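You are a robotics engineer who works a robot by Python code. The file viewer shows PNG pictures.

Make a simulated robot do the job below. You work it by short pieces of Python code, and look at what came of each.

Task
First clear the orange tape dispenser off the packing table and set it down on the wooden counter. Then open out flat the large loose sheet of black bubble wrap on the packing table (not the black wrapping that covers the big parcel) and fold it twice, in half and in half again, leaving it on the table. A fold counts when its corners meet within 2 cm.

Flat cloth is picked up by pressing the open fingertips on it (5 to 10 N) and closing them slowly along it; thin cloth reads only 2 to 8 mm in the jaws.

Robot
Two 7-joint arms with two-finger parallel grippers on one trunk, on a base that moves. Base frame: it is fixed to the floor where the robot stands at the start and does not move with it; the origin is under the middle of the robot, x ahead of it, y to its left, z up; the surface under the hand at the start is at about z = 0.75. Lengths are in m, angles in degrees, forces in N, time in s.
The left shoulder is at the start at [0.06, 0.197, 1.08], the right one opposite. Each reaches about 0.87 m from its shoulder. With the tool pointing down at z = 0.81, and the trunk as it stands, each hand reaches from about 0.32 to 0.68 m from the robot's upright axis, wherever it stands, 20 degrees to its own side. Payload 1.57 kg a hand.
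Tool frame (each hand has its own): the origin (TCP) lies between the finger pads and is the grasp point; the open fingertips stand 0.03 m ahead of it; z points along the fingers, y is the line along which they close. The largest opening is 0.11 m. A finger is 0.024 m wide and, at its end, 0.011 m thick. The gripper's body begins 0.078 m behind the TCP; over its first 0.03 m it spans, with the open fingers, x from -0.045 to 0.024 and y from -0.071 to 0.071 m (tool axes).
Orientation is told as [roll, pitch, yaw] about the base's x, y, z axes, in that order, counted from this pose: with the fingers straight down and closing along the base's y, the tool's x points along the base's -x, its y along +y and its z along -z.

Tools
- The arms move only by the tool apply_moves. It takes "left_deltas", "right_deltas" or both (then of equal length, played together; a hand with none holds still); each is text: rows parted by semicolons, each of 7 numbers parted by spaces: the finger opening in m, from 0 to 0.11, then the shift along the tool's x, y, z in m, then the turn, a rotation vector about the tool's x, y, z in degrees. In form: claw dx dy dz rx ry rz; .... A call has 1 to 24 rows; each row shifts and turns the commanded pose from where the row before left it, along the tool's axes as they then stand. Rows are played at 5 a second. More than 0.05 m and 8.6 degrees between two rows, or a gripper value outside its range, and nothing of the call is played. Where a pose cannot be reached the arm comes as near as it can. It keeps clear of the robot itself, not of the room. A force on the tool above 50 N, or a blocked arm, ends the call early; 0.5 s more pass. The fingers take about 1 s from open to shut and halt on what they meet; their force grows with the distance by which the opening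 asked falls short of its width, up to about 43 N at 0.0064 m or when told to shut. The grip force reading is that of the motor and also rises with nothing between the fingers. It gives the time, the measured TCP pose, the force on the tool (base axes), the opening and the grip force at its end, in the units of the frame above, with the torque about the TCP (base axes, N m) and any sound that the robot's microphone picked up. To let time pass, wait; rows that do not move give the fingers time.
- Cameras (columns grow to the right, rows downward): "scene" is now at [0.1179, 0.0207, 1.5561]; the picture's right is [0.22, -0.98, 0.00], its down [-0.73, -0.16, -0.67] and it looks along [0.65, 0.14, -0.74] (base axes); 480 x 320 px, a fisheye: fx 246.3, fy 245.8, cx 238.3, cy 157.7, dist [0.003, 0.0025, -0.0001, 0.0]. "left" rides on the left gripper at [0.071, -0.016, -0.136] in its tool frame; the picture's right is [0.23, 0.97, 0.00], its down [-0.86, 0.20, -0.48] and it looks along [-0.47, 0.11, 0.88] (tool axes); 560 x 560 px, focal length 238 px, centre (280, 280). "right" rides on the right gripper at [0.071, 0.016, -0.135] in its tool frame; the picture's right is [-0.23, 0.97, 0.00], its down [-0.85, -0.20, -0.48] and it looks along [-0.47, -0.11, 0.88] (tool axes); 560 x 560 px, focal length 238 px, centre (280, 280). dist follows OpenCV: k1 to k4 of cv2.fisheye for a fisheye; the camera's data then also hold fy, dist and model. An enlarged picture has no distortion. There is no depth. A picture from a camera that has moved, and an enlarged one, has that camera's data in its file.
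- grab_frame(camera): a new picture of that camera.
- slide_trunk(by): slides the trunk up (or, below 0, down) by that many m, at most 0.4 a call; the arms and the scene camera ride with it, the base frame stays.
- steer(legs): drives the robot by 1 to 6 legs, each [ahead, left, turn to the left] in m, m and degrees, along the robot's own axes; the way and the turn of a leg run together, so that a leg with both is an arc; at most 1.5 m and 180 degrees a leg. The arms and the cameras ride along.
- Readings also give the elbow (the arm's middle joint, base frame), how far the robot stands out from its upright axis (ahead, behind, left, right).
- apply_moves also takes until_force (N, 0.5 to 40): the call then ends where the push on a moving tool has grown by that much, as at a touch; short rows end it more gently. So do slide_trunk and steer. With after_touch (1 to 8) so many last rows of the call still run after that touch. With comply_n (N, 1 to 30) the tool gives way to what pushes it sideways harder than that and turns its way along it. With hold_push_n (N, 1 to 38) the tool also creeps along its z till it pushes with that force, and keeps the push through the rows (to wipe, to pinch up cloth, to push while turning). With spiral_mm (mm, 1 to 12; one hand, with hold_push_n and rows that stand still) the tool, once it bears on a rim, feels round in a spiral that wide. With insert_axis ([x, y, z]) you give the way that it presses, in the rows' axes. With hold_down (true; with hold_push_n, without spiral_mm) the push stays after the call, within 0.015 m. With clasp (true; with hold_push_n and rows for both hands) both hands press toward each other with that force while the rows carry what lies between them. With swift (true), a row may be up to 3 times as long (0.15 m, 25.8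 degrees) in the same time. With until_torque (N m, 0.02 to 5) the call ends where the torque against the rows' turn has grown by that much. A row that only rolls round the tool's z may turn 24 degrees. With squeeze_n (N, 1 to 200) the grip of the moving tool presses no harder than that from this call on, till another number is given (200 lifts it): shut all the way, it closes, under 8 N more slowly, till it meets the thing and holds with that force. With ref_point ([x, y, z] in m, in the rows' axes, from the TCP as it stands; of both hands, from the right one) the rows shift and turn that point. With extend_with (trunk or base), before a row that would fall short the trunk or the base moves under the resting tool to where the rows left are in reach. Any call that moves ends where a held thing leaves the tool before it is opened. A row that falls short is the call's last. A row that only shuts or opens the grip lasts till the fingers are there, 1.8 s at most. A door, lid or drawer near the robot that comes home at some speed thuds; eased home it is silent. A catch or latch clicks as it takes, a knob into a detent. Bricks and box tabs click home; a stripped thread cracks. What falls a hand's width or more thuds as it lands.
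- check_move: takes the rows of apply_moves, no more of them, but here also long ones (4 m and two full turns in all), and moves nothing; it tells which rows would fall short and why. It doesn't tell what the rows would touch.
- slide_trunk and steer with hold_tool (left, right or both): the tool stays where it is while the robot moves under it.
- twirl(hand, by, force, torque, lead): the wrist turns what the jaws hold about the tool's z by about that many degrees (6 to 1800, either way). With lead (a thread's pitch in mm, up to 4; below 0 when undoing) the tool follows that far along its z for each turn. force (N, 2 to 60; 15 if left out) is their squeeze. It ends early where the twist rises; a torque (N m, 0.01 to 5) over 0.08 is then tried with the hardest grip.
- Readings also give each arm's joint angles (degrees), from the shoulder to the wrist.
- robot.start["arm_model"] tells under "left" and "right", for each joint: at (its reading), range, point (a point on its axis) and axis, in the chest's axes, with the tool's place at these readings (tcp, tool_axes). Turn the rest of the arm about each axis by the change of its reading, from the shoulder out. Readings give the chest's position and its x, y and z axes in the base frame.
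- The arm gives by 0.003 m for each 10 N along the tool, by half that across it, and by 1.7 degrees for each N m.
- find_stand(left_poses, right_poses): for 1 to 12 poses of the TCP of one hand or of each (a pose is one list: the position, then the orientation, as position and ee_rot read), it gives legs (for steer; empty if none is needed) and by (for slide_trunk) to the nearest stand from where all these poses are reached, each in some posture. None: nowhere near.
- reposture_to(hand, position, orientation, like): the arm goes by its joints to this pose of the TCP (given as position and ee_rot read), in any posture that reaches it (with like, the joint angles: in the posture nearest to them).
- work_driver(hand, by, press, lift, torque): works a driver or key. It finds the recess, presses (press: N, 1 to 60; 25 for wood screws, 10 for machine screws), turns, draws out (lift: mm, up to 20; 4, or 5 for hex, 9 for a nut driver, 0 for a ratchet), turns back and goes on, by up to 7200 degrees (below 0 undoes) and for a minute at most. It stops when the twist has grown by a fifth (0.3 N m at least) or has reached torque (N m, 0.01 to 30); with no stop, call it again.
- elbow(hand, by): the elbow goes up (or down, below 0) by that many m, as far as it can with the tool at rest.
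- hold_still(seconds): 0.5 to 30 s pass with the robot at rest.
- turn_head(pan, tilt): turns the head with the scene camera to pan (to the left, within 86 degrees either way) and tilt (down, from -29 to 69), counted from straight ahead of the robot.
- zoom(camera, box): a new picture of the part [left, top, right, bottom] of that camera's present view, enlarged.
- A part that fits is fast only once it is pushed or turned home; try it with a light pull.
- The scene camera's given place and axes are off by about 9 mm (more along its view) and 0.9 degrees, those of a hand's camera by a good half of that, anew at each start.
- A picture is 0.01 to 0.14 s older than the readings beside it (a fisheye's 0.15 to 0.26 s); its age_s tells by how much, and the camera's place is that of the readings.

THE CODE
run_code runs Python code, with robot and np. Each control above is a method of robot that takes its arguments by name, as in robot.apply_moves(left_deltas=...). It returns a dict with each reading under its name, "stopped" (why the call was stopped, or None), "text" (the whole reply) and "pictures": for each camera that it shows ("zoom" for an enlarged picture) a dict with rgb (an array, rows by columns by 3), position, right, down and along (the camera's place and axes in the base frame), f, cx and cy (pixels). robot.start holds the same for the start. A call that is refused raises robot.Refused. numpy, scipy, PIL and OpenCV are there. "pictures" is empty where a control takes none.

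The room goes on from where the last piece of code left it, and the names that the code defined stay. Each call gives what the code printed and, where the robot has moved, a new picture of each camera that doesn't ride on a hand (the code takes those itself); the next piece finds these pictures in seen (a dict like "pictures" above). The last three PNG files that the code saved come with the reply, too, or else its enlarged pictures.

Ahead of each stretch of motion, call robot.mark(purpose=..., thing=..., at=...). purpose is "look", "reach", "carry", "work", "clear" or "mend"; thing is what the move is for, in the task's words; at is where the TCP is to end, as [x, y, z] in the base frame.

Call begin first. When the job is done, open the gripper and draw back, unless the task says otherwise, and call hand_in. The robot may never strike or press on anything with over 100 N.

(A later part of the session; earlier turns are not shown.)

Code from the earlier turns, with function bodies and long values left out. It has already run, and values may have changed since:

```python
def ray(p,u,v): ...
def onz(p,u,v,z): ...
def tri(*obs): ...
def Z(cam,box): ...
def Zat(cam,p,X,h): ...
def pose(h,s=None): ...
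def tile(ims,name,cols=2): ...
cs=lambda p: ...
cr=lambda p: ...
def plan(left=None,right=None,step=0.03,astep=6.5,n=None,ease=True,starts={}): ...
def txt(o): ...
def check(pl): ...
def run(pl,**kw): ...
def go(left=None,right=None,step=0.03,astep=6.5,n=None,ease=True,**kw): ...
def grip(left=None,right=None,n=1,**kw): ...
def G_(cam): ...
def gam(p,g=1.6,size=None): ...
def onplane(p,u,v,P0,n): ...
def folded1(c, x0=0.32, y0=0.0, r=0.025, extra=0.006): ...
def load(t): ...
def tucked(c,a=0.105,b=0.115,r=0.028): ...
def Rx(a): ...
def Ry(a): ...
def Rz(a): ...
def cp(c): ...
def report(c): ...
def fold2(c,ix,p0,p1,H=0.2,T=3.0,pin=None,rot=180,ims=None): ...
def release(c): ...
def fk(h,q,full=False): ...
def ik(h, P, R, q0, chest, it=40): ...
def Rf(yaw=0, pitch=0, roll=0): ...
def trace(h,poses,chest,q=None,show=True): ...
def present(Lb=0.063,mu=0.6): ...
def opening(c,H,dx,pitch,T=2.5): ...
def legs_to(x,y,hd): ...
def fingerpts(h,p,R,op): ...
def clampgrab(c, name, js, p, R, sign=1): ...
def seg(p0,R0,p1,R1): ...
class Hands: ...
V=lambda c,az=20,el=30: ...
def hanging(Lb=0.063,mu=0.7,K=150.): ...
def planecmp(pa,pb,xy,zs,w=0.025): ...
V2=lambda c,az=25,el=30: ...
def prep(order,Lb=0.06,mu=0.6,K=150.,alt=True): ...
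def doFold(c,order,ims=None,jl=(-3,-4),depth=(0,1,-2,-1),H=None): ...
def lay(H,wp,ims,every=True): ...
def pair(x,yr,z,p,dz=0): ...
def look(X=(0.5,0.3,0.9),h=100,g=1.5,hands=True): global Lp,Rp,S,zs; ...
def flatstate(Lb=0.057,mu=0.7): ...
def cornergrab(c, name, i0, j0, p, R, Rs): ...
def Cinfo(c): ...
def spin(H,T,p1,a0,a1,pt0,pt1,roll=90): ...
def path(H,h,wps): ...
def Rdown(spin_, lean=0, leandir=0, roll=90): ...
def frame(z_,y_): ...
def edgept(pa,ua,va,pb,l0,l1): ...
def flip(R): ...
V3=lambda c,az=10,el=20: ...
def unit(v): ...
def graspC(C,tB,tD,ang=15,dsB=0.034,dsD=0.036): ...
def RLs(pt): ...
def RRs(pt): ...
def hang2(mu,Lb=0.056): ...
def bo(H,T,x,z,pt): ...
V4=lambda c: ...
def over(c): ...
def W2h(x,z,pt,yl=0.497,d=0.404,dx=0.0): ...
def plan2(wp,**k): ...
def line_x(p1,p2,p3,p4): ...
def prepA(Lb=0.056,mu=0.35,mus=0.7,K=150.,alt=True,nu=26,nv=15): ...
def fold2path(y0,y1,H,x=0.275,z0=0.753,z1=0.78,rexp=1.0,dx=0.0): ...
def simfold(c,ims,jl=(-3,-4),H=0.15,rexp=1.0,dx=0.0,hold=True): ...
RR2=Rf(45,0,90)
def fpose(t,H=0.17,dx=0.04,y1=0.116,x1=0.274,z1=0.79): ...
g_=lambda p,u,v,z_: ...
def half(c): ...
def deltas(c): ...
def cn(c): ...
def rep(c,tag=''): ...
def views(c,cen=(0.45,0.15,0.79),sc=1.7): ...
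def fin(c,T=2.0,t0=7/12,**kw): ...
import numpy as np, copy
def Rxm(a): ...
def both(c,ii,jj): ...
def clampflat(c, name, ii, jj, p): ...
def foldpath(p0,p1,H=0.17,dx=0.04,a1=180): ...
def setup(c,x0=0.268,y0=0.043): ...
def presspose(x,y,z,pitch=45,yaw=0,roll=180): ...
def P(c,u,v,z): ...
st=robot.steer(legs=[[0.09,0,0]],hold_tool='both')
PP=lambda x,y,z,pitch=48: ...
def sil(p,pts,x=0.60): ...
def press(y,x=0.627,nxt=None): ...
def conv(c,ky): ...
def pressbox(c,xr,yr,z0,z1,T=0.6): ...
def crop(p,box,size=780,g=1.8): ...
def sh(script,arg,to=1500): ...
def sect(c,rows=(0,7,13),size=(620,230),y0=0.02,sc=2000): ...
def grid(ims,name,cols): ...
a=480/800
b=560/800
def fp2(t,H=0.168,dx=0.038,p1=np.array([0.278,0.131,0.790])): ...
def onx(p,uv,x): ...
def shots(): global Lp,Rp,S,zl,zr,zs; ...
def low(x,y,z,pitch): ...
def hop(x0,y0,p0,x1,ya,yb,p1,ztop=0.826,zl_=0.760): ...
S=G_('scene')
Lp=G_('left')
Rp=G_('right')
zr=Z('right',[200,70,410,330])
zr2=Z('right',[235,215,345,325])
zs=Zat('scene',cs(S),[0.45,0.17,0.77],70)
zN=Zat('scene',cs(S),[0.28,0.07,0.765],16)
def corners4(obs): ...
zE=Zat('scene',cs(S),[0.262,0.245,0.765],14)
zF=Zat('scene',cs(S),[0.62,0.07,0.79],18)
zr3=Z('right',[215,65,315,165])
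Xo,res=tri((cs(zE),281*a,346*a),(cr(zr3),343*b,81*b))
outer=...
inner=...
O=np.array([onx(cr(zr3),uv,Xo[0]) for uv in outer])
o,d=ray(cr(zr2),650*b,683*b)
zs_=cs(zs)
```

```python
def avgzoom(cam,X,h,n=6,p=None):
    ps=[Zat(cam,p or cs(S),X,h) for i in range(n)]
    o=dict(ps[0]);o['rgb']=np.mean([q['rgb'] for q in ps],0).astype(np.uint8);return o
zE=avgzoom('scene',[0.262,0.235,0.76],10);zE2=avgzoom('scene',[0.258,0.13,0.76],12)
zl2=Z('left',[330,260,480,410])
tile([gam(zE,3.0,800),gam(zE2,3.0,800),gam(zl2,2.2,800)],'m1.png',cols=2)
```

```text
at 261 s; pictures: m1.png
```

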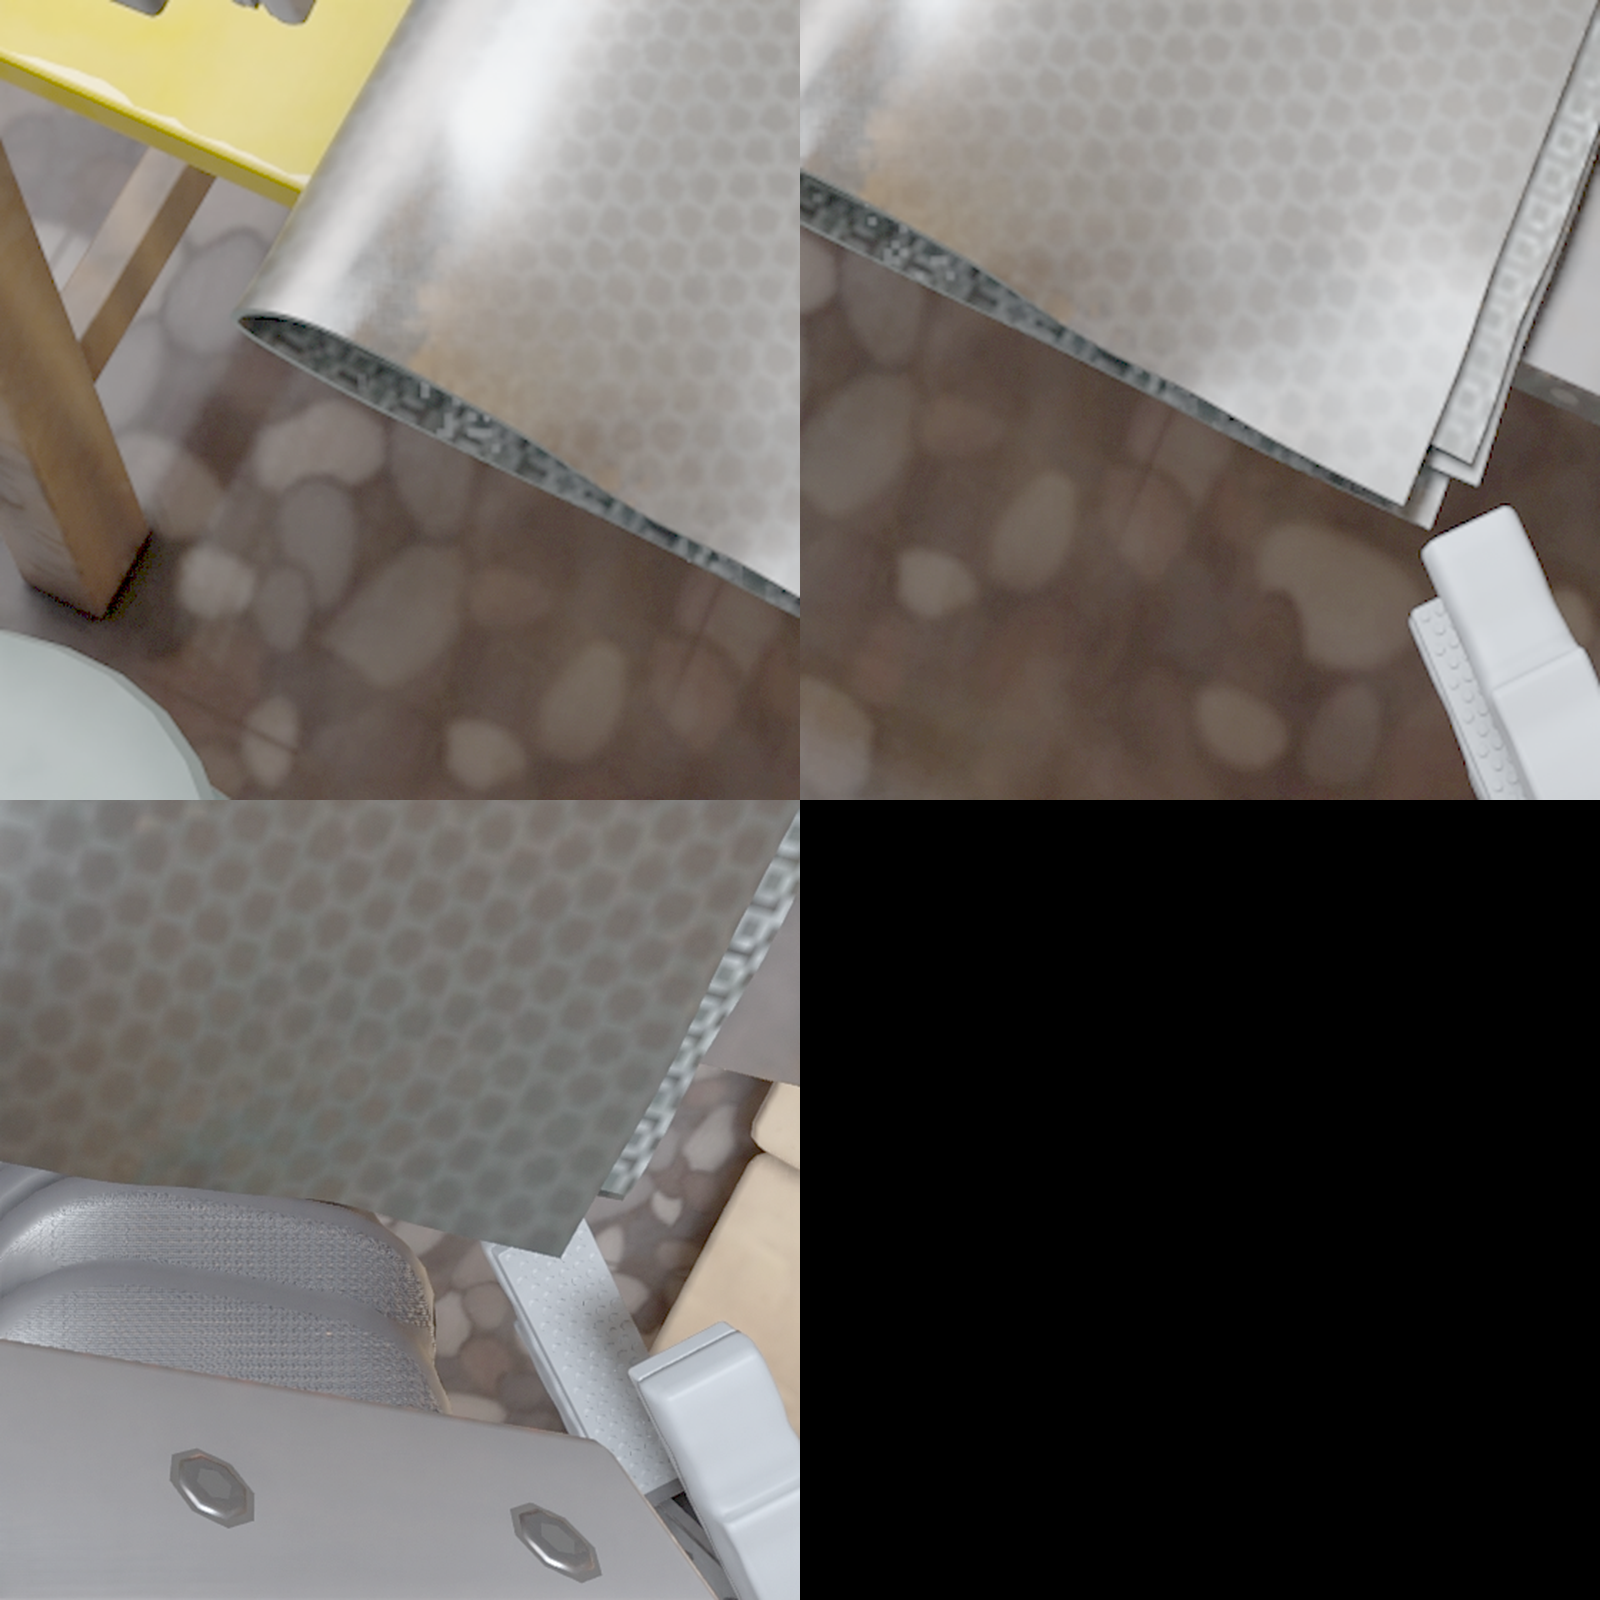

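```python
for xb in (-0.122,-0.17):
  print('base',xb)
  for yaw in (30,20,10,0):
    R=Rf(yaw,0,90);tip=np.array([0.27,0.238,0.775])
    ps=[(pose('right')[0],RR2),(np.array([0.215,0.12,0.77]),Rf((45+yaw)/2,0,90)),(tip-0.06*R[:,2],R),(tip-0.005*R[:,2],R)]
    trace('right',ps[1:],(xb,-0.0105,1.1146,0),q=np.array(st['right_joint angles']))
print([j['range'] for j in robot.start['arm_model']['right']['joints']] if 'joints' in robot.start['arm_model']['right'] else robot.start['arm_model']['right'])
```

```text
base -0.122
r [0.215 0.12  0.77 ] err 0.000 0.0 [ 25. 130.  37. 113. -63. -82.  18.] elbow [ 0.15 -0.28  0.9 ]
r [0.218 0.208 0.775] err 0.000 0.0 [  1. 138.  59.  99. -54. -89.  13.] elbow [ 0.13 -0.18  0.87]
r [0.266 0.236 0.775] err 0.000 0.0 [ -7. 130.  62.  91. -44. -87.  20.] elbow [ 0.16 -0.15  0.91]
r [0.215 0.12  0.77 ] err 0.000 0.0 [ 24. 134.  39. 112. -63. -86.  15.] elbow [ 0.13 -0.27  0.88]
r [0.214 0.217 0.775] err 0.000 0.0 [-12. 141.  70.  91. -51. -99.  12.] elbow [ 0.11 -0.14  0.87]
r [0.265 0.236 0.775] err 0.000 0.0 [-17. 132.  69.  84. -40. -96.  19.] elbow [ 0.14 -0.11  0.9 ]
r [0.215 0.12  0.77 ] err 0.000 0.0 [ 23. 137.  41. 110. -63. -90.  13.] elbow [ 0.12 -0.26  0.87]
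r [0.211 0.228 0.775] err 0.000 0.0 [ -28.  140.   82.   79.  -45. -108.   14.] elbow [ 0.09 -0.09  0.87]
r [0.265 0.237 0.775] err 0.000 0.0 [ -28.  132.   76.   75.  -34. -104.   21.] elbow [ 0.12 -0.07  0.9 ]
r [0.215 0.12  0.77 ] err 0.000 0.0 [ 21. 141.  45. 108. -62. -94.  11.] elbow [ 0.11 -0.25  0.86]
r [0.21  0.238 0.775] err 0.000 0.0 [ -45.  139.   96.   64.  -41. -112.   17.] elbow [ 0.06 -0.04  0.88]
r [0.265 0.238 0.775] err 0.000 0.0 [ -40.  130.   83.   62.  -26. -109.   24.] elbow [ 0.09 -0.03  0.91]
base -0.17
r [0.215 0.12  0.77 ] err 0.000 0.0 [ 24. 124.  40. 110. -59. -78.  24.] elbow [ 0.12 -0.28  0.92]
r [0.218 0.208 0.775] err 0.000 0.0 [  1. 132.  59.  96. -49. -85.  18.] elbow [ 0.11 -0.18  0.89]
r [0.266 0.236 0.775] err 0.000 0.0 [ -7. 125.  62.  87. -41. -82.  25.] elbow [ 0.13 -0.15  0.92]
r [0.215 0.12  0.77 ] err 0.000 0.0 [ 23. 128.  43. 109. -58. -82.  20.] elbow [ 0.11 -0.28  0.9 ]
r [0.214 0.217 0.775] err 0.000 0.0 [-10. 136.  69.  89. -46. -95.  16.] elbow [ 0.09 -0.14  0.88]
r [0.265 0.236 0.775] err 0.000 0.0 [-15. 127.  68.  81. -36. -91.  23.] elbow [ 0.11 -0.11  0.92]
r [0.215 0.12  0.77 ] err 0.000 0.0 [ 22. 132.  45. 108. -58. -86.  17.] elbow [ 0.1  -0.26  0.89]
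r [0.211 0.228 0.775] err 0.000 0.0 [ -24.  137.   80.   78.  -42. -103.   16.] elbow [ 0.06 -0.09  0.88]
r [0.265 0.237 0.775] err 0.000 0.0 [-26. 128.  74.  71. -30. -99.  24.] elbow [ 0.09 -0.07  0.92]
r [0.215 0.12  0.77 ] err 0.000 0.0 [ 19. 136.  48. 106. -57. -90.  14.] elbow [ 0.09 -0.25  0.88]
r [0.21  0.238 0.775] err 0.000 0.0 [ -40.  134.   90.   62.  -34. -108.   20.] elbow [ 0.04 -0.04  0.9 ]
r [0.265 0.238 0.775] err 0.000 0.0 [ -38.  125.   78.   58.  -19. -104.   28.] elbow [ 0.06 -0.03  0.93]
{'at': [-24.85, 4.89, 5.25, 102.65, -0.49, 72.44, 30.23], 'range': [[-129.0, 129.0], [-18.0, 155.0], [-147.0, 147.0], [2.0, 147.0], [-164.0, 164.0], [-115.0, 115.0], [-172.0, 172.0]], 'point': [[0.0584, -0.1984, -0.0992], [0.0582, -0.1985, 0.0008], [0.0653, -0.1952, 0.0937], [0.1123, -0.17, 0.3074], [0.2033, -0.1173, 0.3117], [0.3767, -0.0162, 0.2487], [0.3769, -0.0161, 0.1787]], 'axis': [[0.0017, 0.0012, -1.0], [-0.4203, 0.9074, 0.0004], [0.0757, 0.0347, 0.9965], [-0.5013, 0.8652, 0.008], [0.8244, 0.4804, -0.2992], [-0.5035, 0.864, -0.0001], [0.0024, 0.0013, -1.0]], 'slides': [False, False, False, False, False, False, False], 'tcp': [0.3773, -0.0159, 0.0057], 'tool_axes': [[-1.0, -0.0001, -0.0024], [-0.0001, 1.0, 0.0013], [0.0024, 0.0013, -1.0]]}
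at 261 s; pictures: none, as the robot has not moved
```

```python
exp='''
from h3 import *
from multiprocessing import Pool
def job(a):
    pull,ip,back=a;c=pickle.load(open('res.pkl','rb'))[0][1][3];c.grips={};I=c.I;log=[rs(c,str(a))]
    rec=lambda:'recess %.0f'%((c.X[I[0,9],0]-c.X[I[-1,9],0])*1e3)
    log[-1]+=rec()
    hold(c,'P',[I[c.nu-ip,7],I[c.nu-ip,8],I[c.nu-ip,10],I[c.nu-ip,11]])
    p=hold(c,'L',[I[0,11],I[1,11],I[0,10]])
    c.run(0.8,L=lambda s:(p+[-pull*s,0,0],np.eye(3)));c.run(0.1);log.append(rs(c,' pulled')+rec())
    if back: c.run(0.5,L=lambda s:(p+[-pull+back*s,0,0],np.eye(3)))
    del c.grips['L'];c.run(0.4);del c.grips['P'];c.run(0.5);log.append(rs(c,'  ->')+rec())
    return log,[c]
if __name__=='__main__':
    jobs=eval(sys.argv[1])
    with Pool(2) as P: R=P.map(job,jobs,1)
    pickle.dump(R,open('res2.pkl','wb'))
    for l,_ in R: print('\\n'.join(l))
'''
open('e4.py','w').write(exp)
sh('e4.py',"[(p,ip,0) for p in (0.008,0.015,0.022,0.03) for ip in (10,13)]")
```

```text
(0.008, 10, 0): A [0.267 0.064] B(7,-14,4) C(4,-11,9) D(-7,14,13) CD(10,-25) far(-14,-0,52) max3d 33 max2d 31 top 0.054recess -0
 pulled: A [0.267 0.064] B(6,-18,4) C(-1,-11,9) D(-8,17,13) CD(7,-27) far(-14,-2,40) max3d 39 max2d 38 top 0.047recess -7
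  ->: A [0.267 0.064] B(8,-16,4) C(2,-10,9) D(-6,14,13) CD(9,-24) far(-14,-1,53) max3d 35 max2d 34 top 0.055recess -1
(0.008, 13, 0): A [0.267 0.064] B(7,-14,4) C(4,-11,9) D(-7,14,13) CD(10,-25) far(-14,-0,52) max3d 33 max2d 31 top 0.054recess -0
 pulled: A [0.267 0.064] B(6,-18,4) C(-0,-11,9) D(-8,16,13) CD(7,-27) far(-13,-1,39) max3d 38 max2d 37 top 0.045recess -7
  ->: A [0.267 0.065] B(8,-16,4) C(2,-10,9) D(-6,13,13) CD(9,-23) far(-13,-1,50) max3d 34 max2d 33 top 0.052recess -1
(0.015, 10, 0): A [0.267 0.064] B(7,-14,4) C(4,-11,9) D(-7,14,13) CD(10,-25) far(-14,-0,52) max3d 33 max2d 31 top 0.054recess -0
 pulled: A [0.266 0.064] B(4,-21,4) C(-5,-11,9) D(-8,16,13) CD(3,-27) far(-13,-2,27) max3d 40 max2d 39 top 0.045recess -13
  ->: A [0.266 0.065] B(9,-17,4) C(3,-9,9) D(-5,12,13) CD(8,-21) far(-11,-0,48) max3d 33 max2d 32 top 0.050recess -1
(0.015, 13, 0): A [0.267 0.064] B(7,-14,4) C(4,-11,9) D(-7,14,13) CD(10,-25) far(-14,-0,52) max3d 33 max2d 31 top 0.054recess -0
 pulled: A [0.266 0.064] B(4,-21,4) C(-4,-10,9) D(-7,14,13) CD(2,-25) far(-11,-1,28) max3d 38 max2d 37 top 0.043recess -12
  ->: A [0.266 0.065] B(8,-17,4) C(3,-10,9) D(-5,11,13) CD(8,-21) far(-11,-0,47) max3d 32 max2d 31 top 0.049recess -1
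(0.022, 10, 0): A [0.267 0.064] B(7,-14,4) C(4,-11,9) D(-7,14,13) CD(10,-25) far(-14,-0,52) max3d 33 max2d 31 top 0.054recess -0
 pulled: A [0.266 0.064] B(0,-24,4) C(-11,-11,9) D(-8,17,13) CD(-2,-28) far(-14,-2,19) max3d 43 max2d 42 top 0.050recess -19
  ->: A [0.266 0.065] B(9,-18,4) C(4,-10,9) D(-5,11,13) CD(8,-21) far(-11,0,48) max3d 33 max2d 32 top 0.049recess -1
(0.022, 13, 0): A [0.267 0.064] B(7,-14,4) C(4,-11,9) D(-7,14,13) CD(10,-25) far(-14,-0,52) max3d 33 max2d 31 top 0.054recess -0
 pulled: A [0.267 0.065] B(-4,-25,4) C(-13,-11,9) D(-5,14,13) CD(-8,-25) far(-10,1,10) max3d 40 max2d 39 top 0.057recess -21
  ->: A [0.267 0.065] B(3,-23,4) C(0,-19,9) D(-5,10,13) CD(5,-28) far(-9,-0,32) max3d 35 max2d 33 top 0.051recess -11
(0.03, 10, 0): A [0.267 0.064] B(7,-14,4) C(4,-11,9) D(-7,14,13) CD(10,-25) far(-14,-0,52) max3d 33 max2d 31 top 0.054recess -0
 pulled: A [0.265 0.066] B(-9,-28,3) C(-21,-12,9) D(-6,15,13) CD(-15,-27) far(-11,-1,6) max3d 44 max2d 43 top 0.061recess -29
  ->: A [0.265 0.066] B(3,-22,4) C(-1,-17,9) D(-4,9,13) CD(3,-26) far(-9,-0,30) max3d 34 max2d 32 top 0.053recess -11
(0.03, 13, 0): A [0.267 0.064] B(7,-14,4) C(4,-11,9) D(-7,14,13) CD(10,-25) far(-14,-0,52) max3d 33 max2d 31 top 0.054recess -0
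 pulled: A [0.267 0.065] B(-10,-27,4) C(-20,-11,9) D(-6,16,13) CD(-14,-28) far(-9,1,6) max3d 44 max2d 43 top 0.067recess -29
  ->: A [0.267 0.065] B(2,-24,4) C(-1,-20,9) D(-4,9,13) CD(4,-29) far(-9,-0,29) max3d 35 max2d 34 top 0.052recess -12
  36
at 261 s; pictures: none, as the robot has not moved
```

```python
exp='''
from h3 import *
from multiprocessing import Pool
def rec(c): return ' recess %.0f delta %.0f'%((c.X[I_(c,0),0]-c.X[I_(c,-1),0])*1e3,(c.X[I_(c,-1),1]-c.X[I_(c,0),1])*1e3)
def I_(c,i): return c.I[i,c.nv//2]
def dofold2(c,off,T=2.0):
    ii,jj=[0,1],[c.nv-3,c.nv-2]
    qL=clampflat(c,'L',ii,jj,[X0,Y0,0.7545]);c.grips['L']['loc'][:4,0]+=off/2;c.grips['L']['loc'][4:,0]-=off/2
    hold(c,'R',both(c,[0,1],[0,1]));c.run(0.3,L=lambda t:(qL,np.eye(3)))
    p1=np.array([qL[0],Y0+(Y0+0.461-qL[1]),0.7645]);c.run(T,L=foldpath(qL,p1));c.run(0.1)
    I=c.I;c.grips={};hold(c,'R',[I[i,j] for i in (0,1,-1,-2) for j in (0,-1)]);c.run(0.3)
def job(a):
    kw,off=a;log=[str(a)];c=mk(**kw);dofold2(c,off);log.append(rs(c,'held')+rec(c))
    for x in (0.64,0.56,0.48,0.40,0.33):
        pressbox(c,(x-0.02,x+0.02),(0.24,0.275),0.815,0.764,T=0.3)
    log.append(rs(c,'pressed')+rec(c));c.grips={};c.run(0.7);log.append(rs(c,'free')+rec(c));c1=copy.deepcopy(c)
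    pressbox(c,(0.6,0.67),(0.03,0.26),0.83,0.766,T=0.6);c.run(0.4);log.append(rs(c,'far edge pressed')+rec(c))
    return log,[c1,c]
if __name__=='__main__':
    jobs=eval(sys.argv[1])
    with Pool(2) as P: R=P.map(job,jobs,1)
    pickle.dump(R,open(sys.argv[2] if len(sys.argv)>2 else 'res3.pkl','wb'))
    for l,_ in R: print('\\n'.join(l))
'''
open('e5.py','w').write(exp)
sh('e5.py',"[(dict(),0.0075),(dict(alt=False),0.0075),(dict(K=40.),0.0075),(dict(K=40.,alt=False),0.0075),(dict(K=12.),0.0075),(dict(K=12.,alt=False),0.0075)]")
```

```text
({}, 0.0075)
held: A [0.268 0.061] B(1,0,4) C(3,0,9) D(-3,0,13) CD(6,0) far(-9,-13,40) max3d 14 max2d 6 top 0.064 recess 3 delta 10
pressed: A [0.268 0.061] B(1,0,4) C(3,0,9) D(-3,0,13) CD(6,0) far(-8,-5,45) max3d 14 max2d 6 top 0.051 recess 2 delta 6
free: A [0.267 0.062] B(9,-16,4) C(5,-13,9) D(-7,14,13) CD(12,-27) far(-16,-2,56) max3d 36 max2d 34 top 0.058 recess -0 delta 18
far edge pressed: A [0.267 0.062] B(6,-14,4) C(0,-6,9) D(-8,15,13) CD(8,-21) far(-13,-2,42) max3d 33 max2d 32 top 0.044 recess -1 delta 14
({'alt': False}, 0.0075)
held: A [0.268 0.061] B(2,-2,4) C(2,0,9) D(-4,0,13) CD(6,0) far(-12,-19,44) max3d 14 max2d 7 top 0.069 recess 3 delta 10
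pressed: A [0.268 0.061] B(2,-2,4) C(2,0,9) D(-4,0,13) CD(6,0) far(-11,-11,43) max3d 14 max2d 7 top 0.050 recess 3 delta 5
free: A [0.268 0.063] B(7,-15,4) C(7,-11,9) D(-7,16,13) CD(13,-27) far(-13,-0,50) max3d 35 max2d 33 top 0.052 recess -0 delta 17
far edge pressed: A [0.268 0.063] B(5,-13,4) C(3,-9,9) D(-2,5,13) CD(5,-14) far(-4,-2,35) max3d 21 max2d 19 top 0.037 recess -1 delta 11
({'K': 40.0}, 0.0075)
held: A [0.268 0.061] B(1,-0,4) C(3,0,8) D(-2,0,12) CD(5,0) far(-8,-8,34) max3d 12 max2d 5 top 0.061 recess 3 delta 7
pressed: A [0.268 0.061] B(1,-0,4) C(3,0,8) D(-2,0,12) CD(5,0) far(-7,-2,35) max3d 12 max2d 5 top 0.043 recess 3 delta 3
free: A [0.268 0.061] B(3,-7,4) C(4,-6,9) D(-2,10,13) CD(6,-16) far(-8,1,37) max3d 20 max2d 18 top 0.043 recess 0 delta 7
far edge pressed: A [0.268 0.061] B(3,-8,4) C(3,-5,9) D(-2,9,13) CD(5,-14) far(-7,1,35) max3d 20 max2d 18 top 0.043 recess -0 delta 7
({'K': 40.0, 'alt': False}, 0.0075)
held: A [0.268 0.061] B(2,-1,4) C(1,0,9) D(-4,0,13) CD(5,0) far(-8,-16,32) max3d 14 max2d 6 top 0.063 recess 3 delta 7
pressed: A [0.268 0.061] B(2,-1,4) C(1,0,9) D(-4,0,13) CD(5,0) far(-8,-15,33) max3d 14 max2d 6 top 0.061 recess 3 delta 7
free: A [0.268 0.06 ] B(2,-3,4) C(1,-9,8) D(-7,12,12) CD(9,-21) far(-11,-13,34) max3d 24 max2d 23 top 0.057 recess 2 delta 10
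far edge pressed: A [0.268 0.06 ] B(1,-3,4) C(2,-8,8) D(-7,15,12) CD(9,-23) far(-10,-10,34) max3d 25 max2d 25 top 0.056 recess 1 delta 11
({'K': 12.0}, 0.0075)
held: A [0.268 0.061] B(1,-0,4) C(7,-0,10) D(1,-0,16) CD(5,-0) far(1,14,20) max3d 16 max2d 7 top 0.057 recess 2 delta 3
pressed: A [0.268 0.061] B(1,-0,4) C(7,-0,10) D(1,-0,16) CD(5,-0) far(1,14,19) max3d 16 max2d 7 top 0.056 recess 2 delta 3
free: A [0.268 0.058] B(1,-1,4) C(9,2,8) D(3,17,11) CD(6,-15) far(0,15,21) max3d 21 max2d 18 top 0.054 recess 1 delta 5
far edge pressed: A [0.268 0.058] B(1,-1,4) C(9,2,8) D(3,17,11) CD(6,-15) far(0,15,21) max3d 21 max2d 18 top 0.055 recess 1 delta 5
({'K': 12.0, 'alt': False}, 0.0075)
held: A [0.268 0.061] B(1,-1,4) C(5,0,8) D(1,-1,12) CD(4,1) far(2,7,22) max3d 12 max2d 5 top 0.063 recess 0 delta 6
pressed: A [0.268 0.061] B(1,-1,4) C(5,0,8) D(1,-1,12) CD(4,1) far(2,7,21) max3d 12 max2d 5 top 0.062 recess 0 delta 6
free: A [0.268 0.059] B(1,-3,4) C(8,-2,8) D(1,12,10) CD(7,-14) far(3,8,21) max3d 17 max2d 16 top 0.059 recess 0 delta 8
far edge pressed: A [0.268 0.059] B(1,-3,4) C(8,-2,8) D(1,13,10) CD(7,-14) far(3,7,21) max3d 17 max2d 16 top 0.059 recess 0 delta 8
  91
at 261 s; pictures: none, as the robot has not moved
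```

```python
exp='''
from h3 import *
from e5 import rec
from multiprocessing import Pool
def press2(c,x,ys,z1=0.765,T=0.5,w=0.014):
    for z in list(np.linspace(0.815,z1,16))+[z1]*4+list(np.linspace(z1,0.815,8)):
        c.box={k:((x-0.014,y-w,z),(x+0.014,y+w,2)) for k,y in enumerate(ys)};c.run(T/16)
    c.box={};c.run(0.2)
def job(a):
    m,x,seq=a;c=pickle.load(open('res3.pkl','rb'))[m][1][0];log=[]
    for ys in seq: press2(c,x,ys)
    c.run(0.3);log.append(rs(c,str(a))+rec(c))
    return log,[c]
if __name__=='__main__':
    jobs=eval(sys.argv[1])
    with Pool(2) as P: R=P.map(job,jobs,1)
    pickle.dump(R,open('res2.pkl','wb'))
    for l,_ in R: print('\\n'.join(l))
'''
open('e6.py','w').write(exp)
sh('e6.py',"[(m,x,s) for m in (0,1) for x in (0.632,0.61) for s in ([(0.11,0.23)],[(0.165,0.245)],[(0.165,0.245),(0.08,0.16)],[(0.08,0.16),(0.19,0.27)])]")
```

```text
(0, 0.632, [(0.11, 0.23)]): A [0.267 0.062] B(8,-16,4) C(3,-11,9) D(-7,13,13) CD(10,-24) far(-15,-2,54) max3d 34 max2d 33 top 0.056 recess -1 delta 17
(0, 0.632, [(0.165, 0.245)]): A [0.267 0.062] B(9,-16,4) C(4,-12,9) D(-7,13,13) CD(10,-25) far(-15,-2,55) max3d 34 max2d 33 top 0.057 recess -0 delta 17
(0, 0.632, [(0.165, 0.245), (0.08, 0.16)]): A [0.267 0.062] B(8,-15,4) C(0,-8,9) D(-9,14,13) CD(9,-22) far(-16,-4,51) max3d 35 max2d 34 top 0.053 recess -1 delta 16
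(0, 0.632, [(0.08, 0.16), (0.19, 0.27)]): A [0.267 0.062] B(8,-15,4) C(1,-7,9) D(-7,14,13) CD(8,-21) far(-14,-2,49) max3d 34 max2d 33 top 0.051 recess -1 delta 15
(0, 0.61, [(0.11, 0.23)]): A [0.267 0.062] B(8,-16,4) C(2,-10,9) D(-7,13,13) CD(10,-24) far(-15,-2,54) max3d 35 max2d 33 top 0.056 recess -0 delta 17
(0, 0.61, [(0.165, 0.245)]): A [0.267 0.062] B(9,-16,4) C(3,-11,9) D(-7,13,13) CD(10,-25) far(-15,-2,55) max3d 34 max2d 33 top 0.057 recess -0 delta 17
(0, 0.61, [(0.165, 0.245), (0.08, 0.16)]): A [0.267 0.062] B(8,-16,4) C(2,-10,9) D(-8,15,13) CD(10,-25) far(-16,-3,54) max3d 36 max2d 35 top 0.056 recess -1 delta 17
(0, 0.61, [(0.08, 0.16), (0.19, 0.27)]): A [0.267 0.062] B(8,-16,4) C(2,-10,9) D(-8,15,13) CD(10,-25) far(-15,-2,54) max3d 36 max2d 35 top 0.056 recess -0 delta 17
(1, 0.632, [(0.11, 0.23)]): A [0.268 0.063] B(6,-14,4) C(5,-10,9) D(-7,15,13) CD(12,-25) far(-12,-1,48) max3d 33 max2d 31 top 0.051 recess -1 delta 16
(1, 0.632, [(0.165, 0.245)]): A [0.268 0.063] B(7,-15,4) C(6,-11,9) D(-5,13,13) CD(11,-24) far(-11,-0,48) max3d 31 max2d 30 top 0.051 recess -0 delta 16
(1, 0.632, [(0.165, 0.245), (0.08, 0.16)]): A [0.268 0.063] B(4,-12,4) C(3,-8,9) D(-7,16,13) CD(11,-24) far(-13,-1,46) max3d 32 max2d 30 top 0.049 recess -1 delta 13
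(1, 0.632, [(0.08, 0.16), (0.19, 0.27)]): A [0.268 0.063] B(5,-12,4) C(4,-8,9) D(-7,15,13) CD(10,-24) far(-12,-0,46) max3d 31 max2d 29 top 0.049 recess -1 delta 14
(1, 0.61, [(0.11, 0.23)]): A [0.268 0.063] B(7,-15,4) C(7,-11,9) D(-6,15,13) CD(12,-26) far(-12,-0,50) max3d 33 max2d 32 top 0.052 recess -0 delta 16
(1, 0.61, [(0.165, 0.245)]): A [0.268 0.063] B(7,-15,4) C(7,-11,9) D(-6,15,13) CD(12,-26) far(-12,0,50) max3d 33 max2d 32 top 0.052 recess -0 delta 16
(1, 0.61, [(0.165, 0.245), (0.08, 0.16)]): A [0.268 0.063] B(7,-14,4) C(6,-11,9) D(-6,15,13) CD(12,-26) far(-12,0,49) max3d 33 max2d 32 top 0.051 recess -1 delta 16
(1, 0.61, [(0.08, 0.16), (0.19, 0.27)]): A [0.268 0.063] B(5,-12,4) C(5,-9,9) D(-7,18,13) CD(12,-26) far(-13,0,48) max3d 34 max2d 32 top 0.051 recess -1 delta 14
  78
at 261 s; pictures: none, as the robot has not moved
```

```python
def low2(x,y,z,pitch,op=0.07):
    p,R,_=low(x,y,z,pitch);return (p,R,op)
robot.mark(purpose='work',thing='black bubble wrap sheet',at=[float(v) for v in low(0.631,0.115,0.764,48)[0]])
pl=plan(left=[low2(0.46,0.21,0.848,62,0.04),low2(0.59,0.125,0.835,50),low2(0.619,0.115,0.815,48)],step=0.035)
ck=check(pl)
assert 'every row is in reach' in ck['text']
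run(pl)
go(left=[low2(0.631,0.115,0.760,48)],step=0.01,ease=False,until_force=8)
def cshots(extra=None):
    global S,Lp,Rp,zr,zr2,zs,zN
    S=G_('scene');Lp=G_('left')
    zr=Z('right',[200,70,410,330]);zr2=Z('right',[235,215,345,325]);zN=Zat('scene',cs(S),[0.28,0.07,0.765],16)
    zs=Zat('scene',cs(S),[0.45,0.17,0.77],70)
    tile([gam(Lp,1.6,800) if extra else gam(zr,2.1,800),gam(zr2,2.3,800),gam(zs,1.7,800),gam(zN,2.0,800)],'m1.png',cols=2)
cshots(True)
```

```text
12 rows: every row is in reach
t 264.3 stopped None
left [0.6076, 0.1164, 0.8441] [0.2, 42.0, -179.8] F [0.4, -0.5, -0.6] open 0.0693 grip 0.0 J [-17.2, 60.2, -13.7, 81.9, 142.3, 3.7, 53.2]
left joints allow a turn about the tool's z of: [80.0, -140.0] | robot x, y, heading: [-0.1219, -0.0105, 0.3]
t 266.9 stopped None
left [0.6192, 0.1148, 0.7932] [0.0, 42.4, -180.0] F [0.1, 0.1, 6.5] open 0.0692 grip 0.0 J [-17.8, 70.0, -16.0, 73.7, 144.0, 5.4, 54.9]
left joints allow a turn about the tool's z of: [60.0, -140.0] | robot x, y, heading: [-0.1218, -0.0105, 0.3]
at 267 s; pictures: scene, m1.png
```

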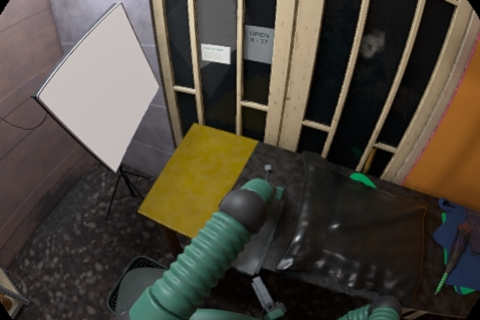

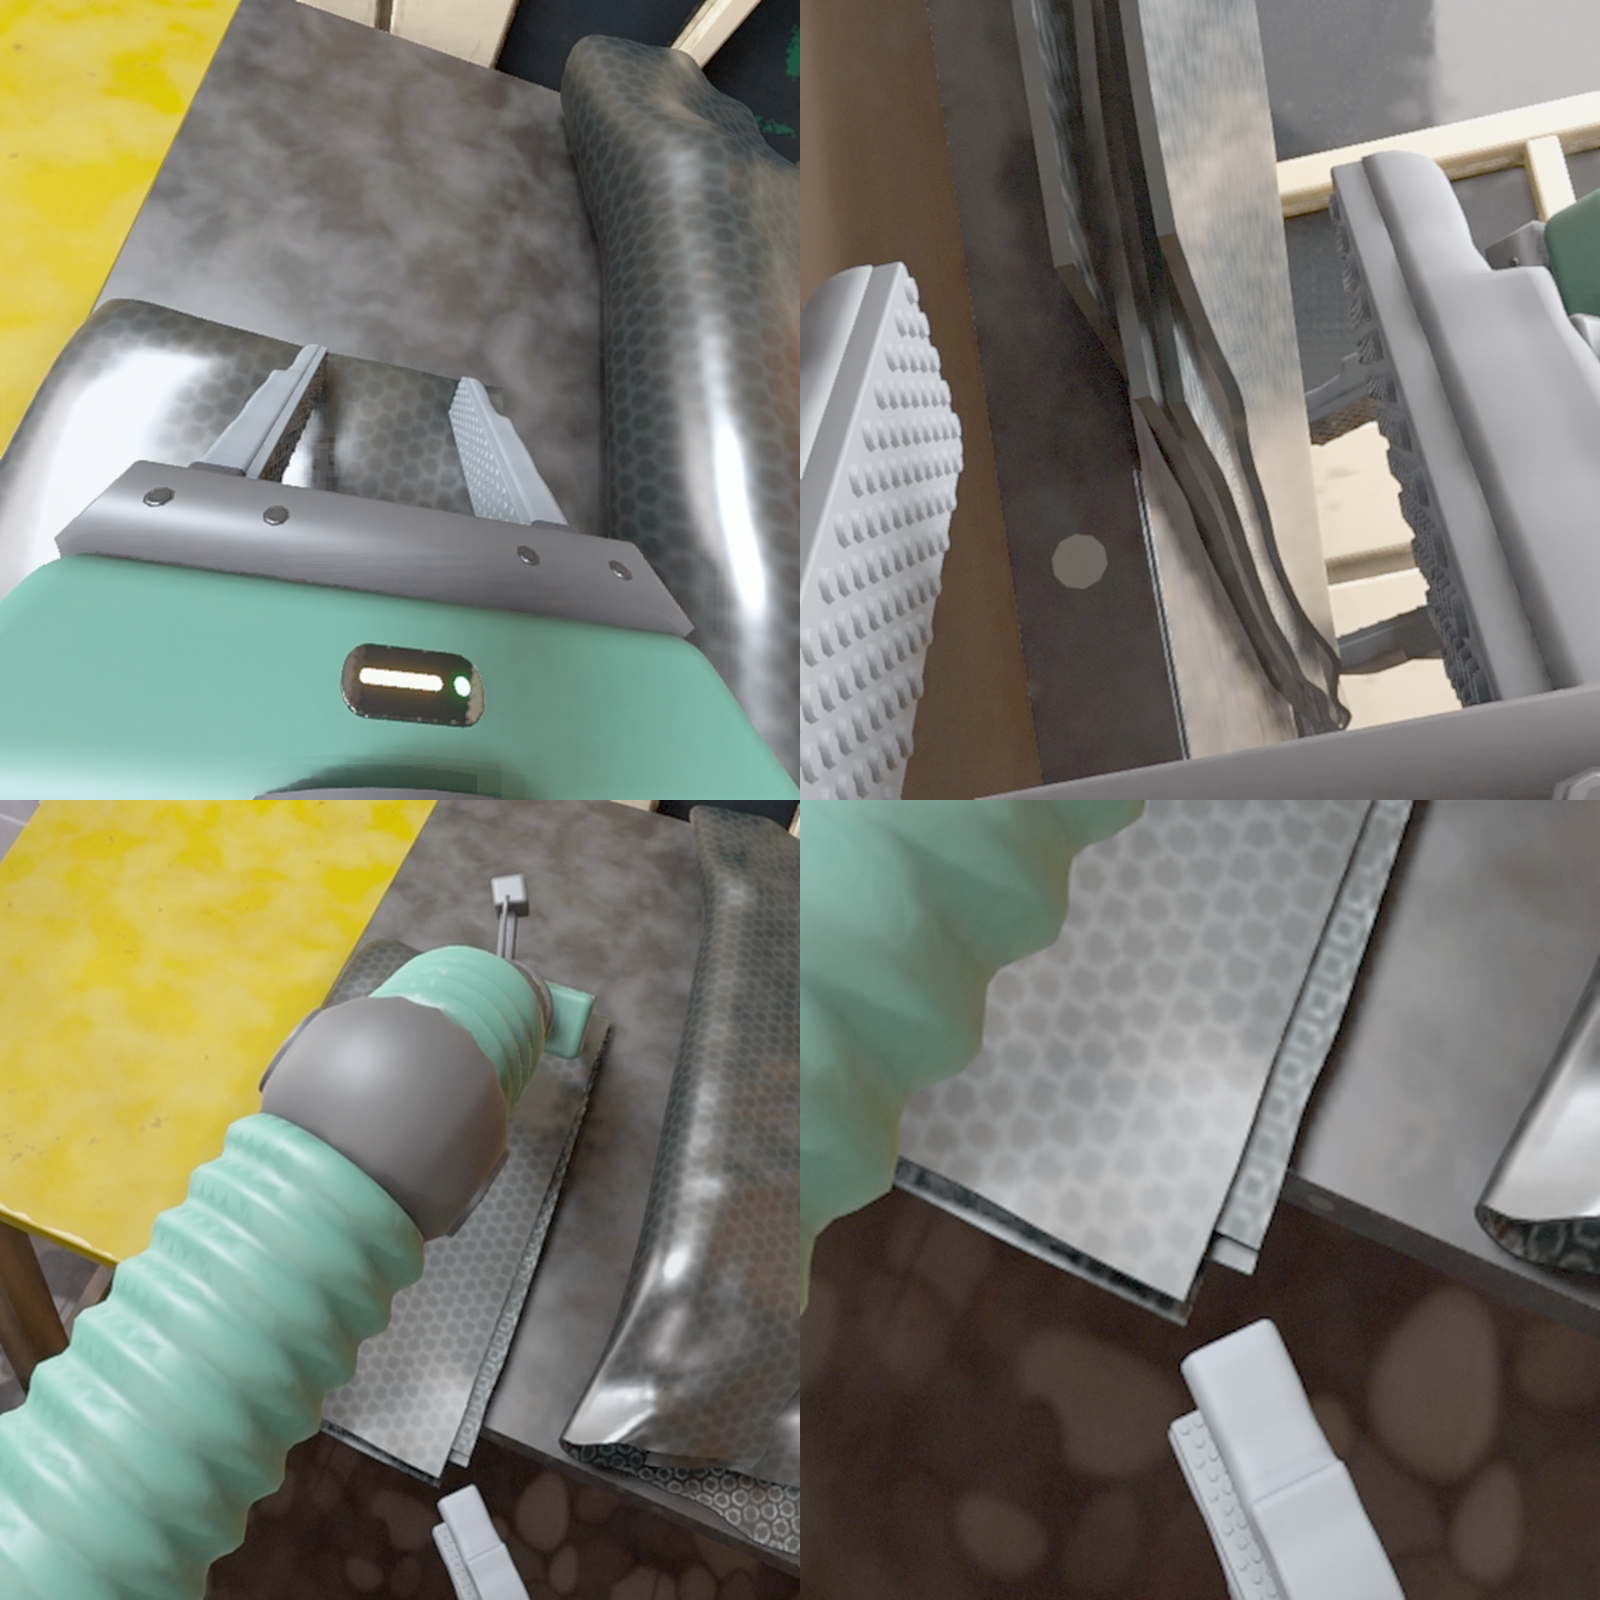

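```python
C4=corners4([(cs(zN),dict(A=(385,524),B=(452,474),C=(457,450),D=(387,499)),a),(cr(zr2),dict(A=(265,266),B=(342,397),C=(374,400),D=(366,236)),b)])
robot.mark(purpose='work',thing='black bubble wrap sheet',at=[float(v) for v in low(0.634,0.212,0.764,48)[0]])
go(left=[low2(0.626,0.118,0.795,48),low2(0.624,0.165,0.812,48),low2(0.626,0.212,0.803,48)],step=0.022)
cshots(True)
```

```text
A [0.2543 0.0637 0.7524] [0.0003, 0.0003]
B [0.2709 0.0514 0.757 ] [0.0, 0.0]
C [0.2759 0.0519 0.7605] [0.0, 0.0]
D [0.2563 0.0651 0.7646] [0.0001, 0.0001]
AB [ 16.6 -12.3   4.6] plan 20.7  3D 21.2
AC [ 21.6 -11.8   8.1] plan 24.6  3D 25.9
AD [ 2.   1.4 12.2] plan 2.4  3D 12.4
BC [5.  0.5 3.5] plan 5.0  3D 6.1
BD [-14.6  13.7   7.6] plan 20.0  3D 21.4
CD [-19.6  13.2   4.1] plan 23.6  3D 24.0
t 269.7 stopped None
left [0.6147, 0.2119, 0.8303] [0.2, 41.7, -179.7] F [-0.2, -0.7, -0.2] open 0.0693 grip 0.0 J [0.6, 61.8, -3.2, 79.5, 130.8, 4.8, 49.5]
left joints allow a turn about the tool's z of: [160.0, -160.0] | robot x, y, heading: [-0.1219, -0.0105, 0.3]
at 270 s; pictures: scene, m1.png
```

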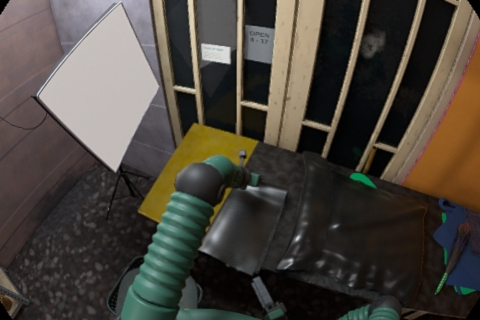

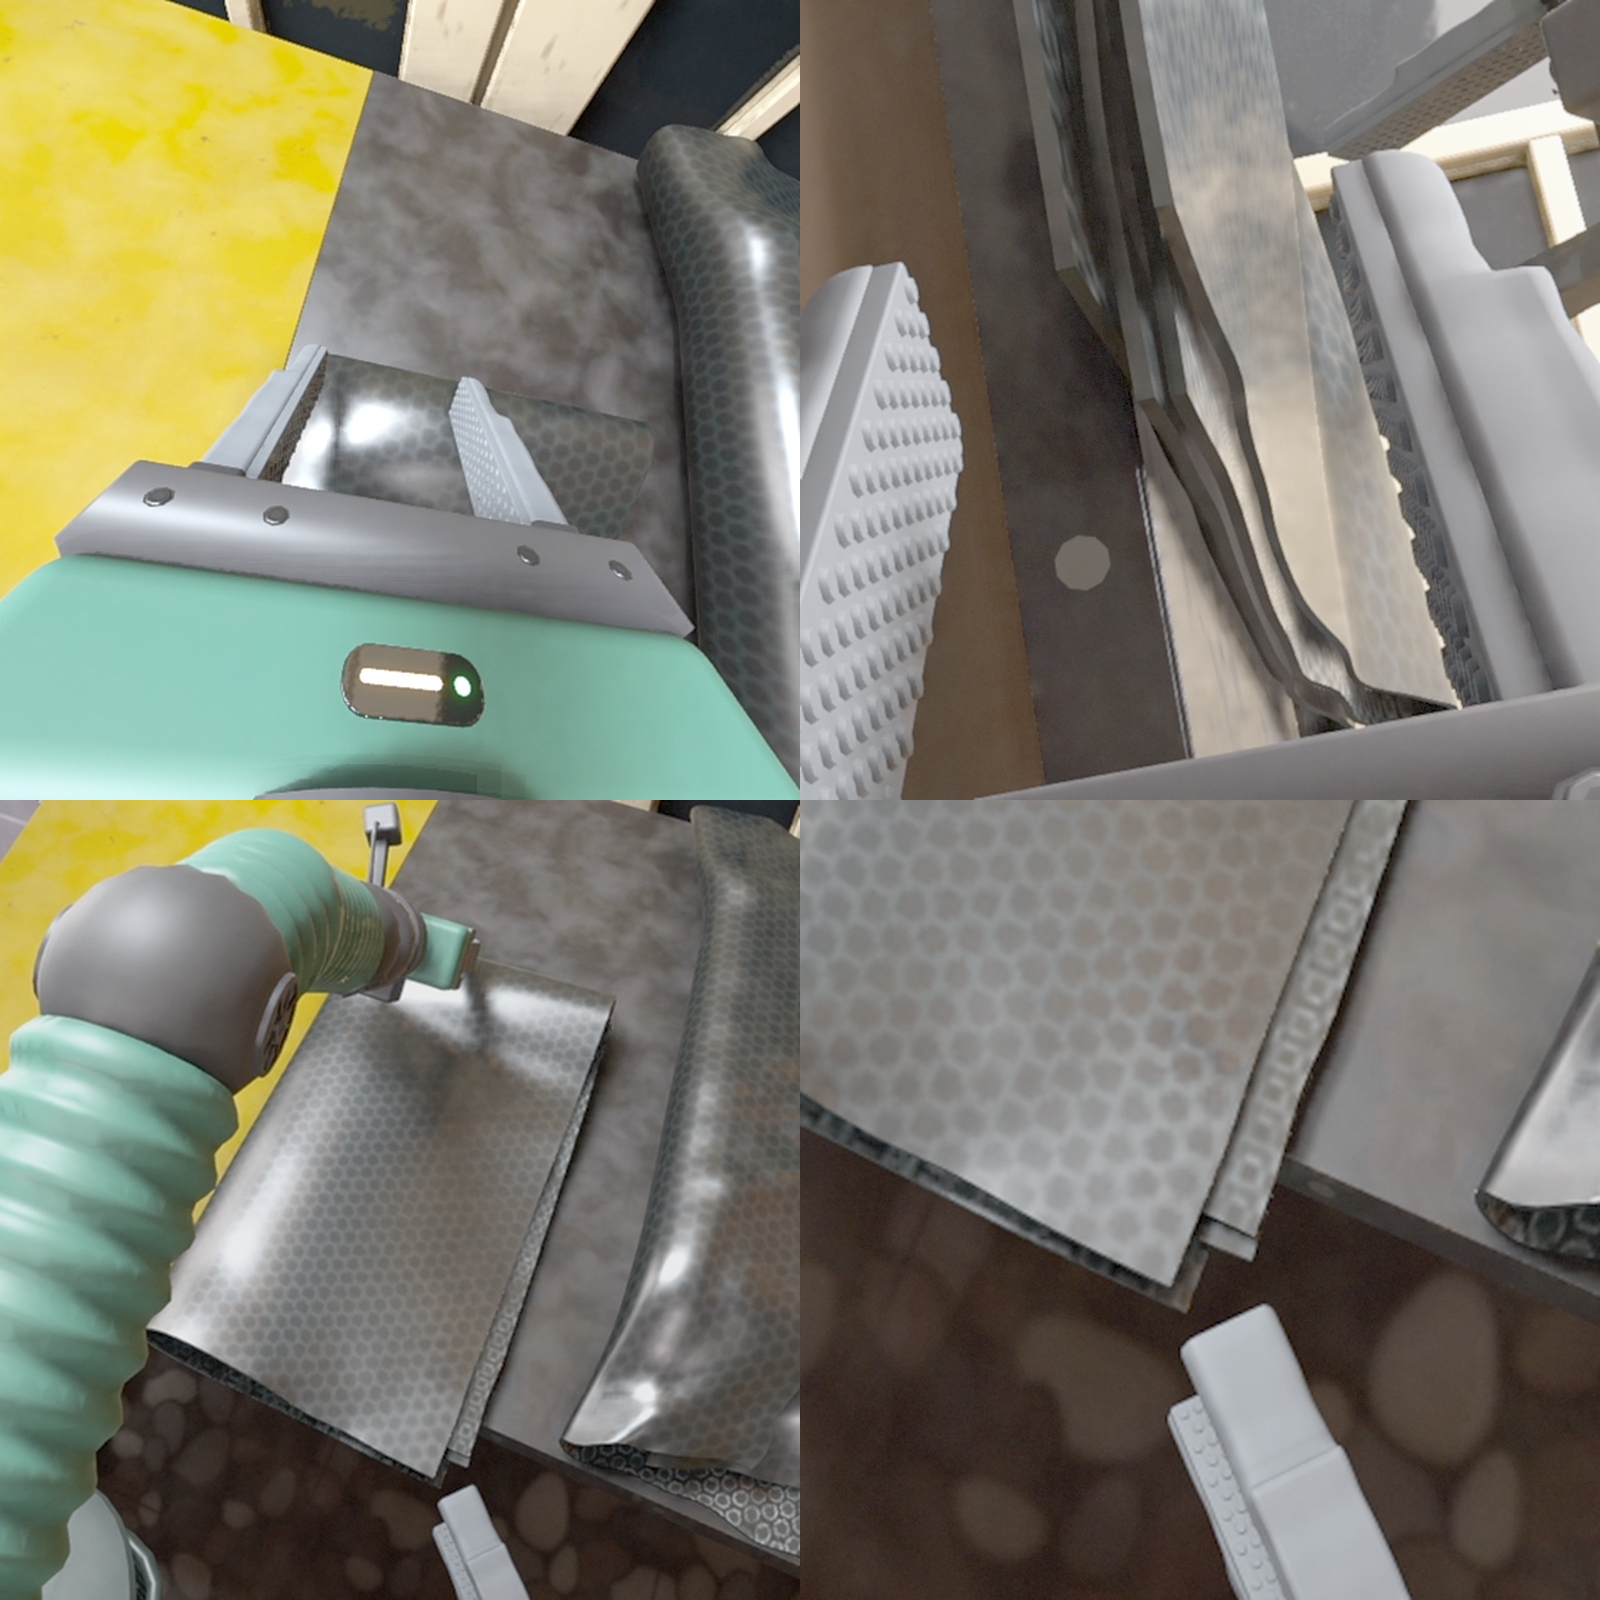

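```python
C4=corners4([(cs(zN),dict(A=(385,512),B=(452,461),C=(455,437),D=(373,487)),a),(cr(zr2),dict(A=(266,267),B=(346,400),C=(376,397),D=(365,206)),b)])
zr3=Z('right',[215,65,315,165]);zE=Zat('scene',cs(S),[0.262,0.245,0.765],14);zl=Z('left',[200,200,480,400]);zF=Zat('scene',cs(S),[0.62,0.07,0.79],18)
tile([gam(zE,2.8,800),gam(zr3,2.6,800),gam(zF,2.2,800),gam(zl,1.9,800)],'m1.png',cols=2)
```

```text
A [0.2545 0.0629 0.7528] [0.0013, 0.0013]
B [0.2712 0.0505 0.7577] [0.0011, 0.0011]
C [0.276  0.0516 0.7611] [0.001, 0.001]
D [0.2551 0.0675 0.7655] [0.0009, 0.0009]
AB [ 16.7 -12.4   4.9] plan 20.8  3D 21.4
AC [ 21.5 -11.3   8.3] plan 24.3  3D 25.7
AD [ 0.6  4.6 12.7] plan 4.6  3D 13.5
BC [4.8 1.1 3.4] plan 4.9  3D 6.0
BD [-16.1  17.    7.8] plan 23.4  3D 24.7
CD [-20.9  15.9   4.4] plan 26.3  3D 26.6
at 270 s; pictures: m1.png
```

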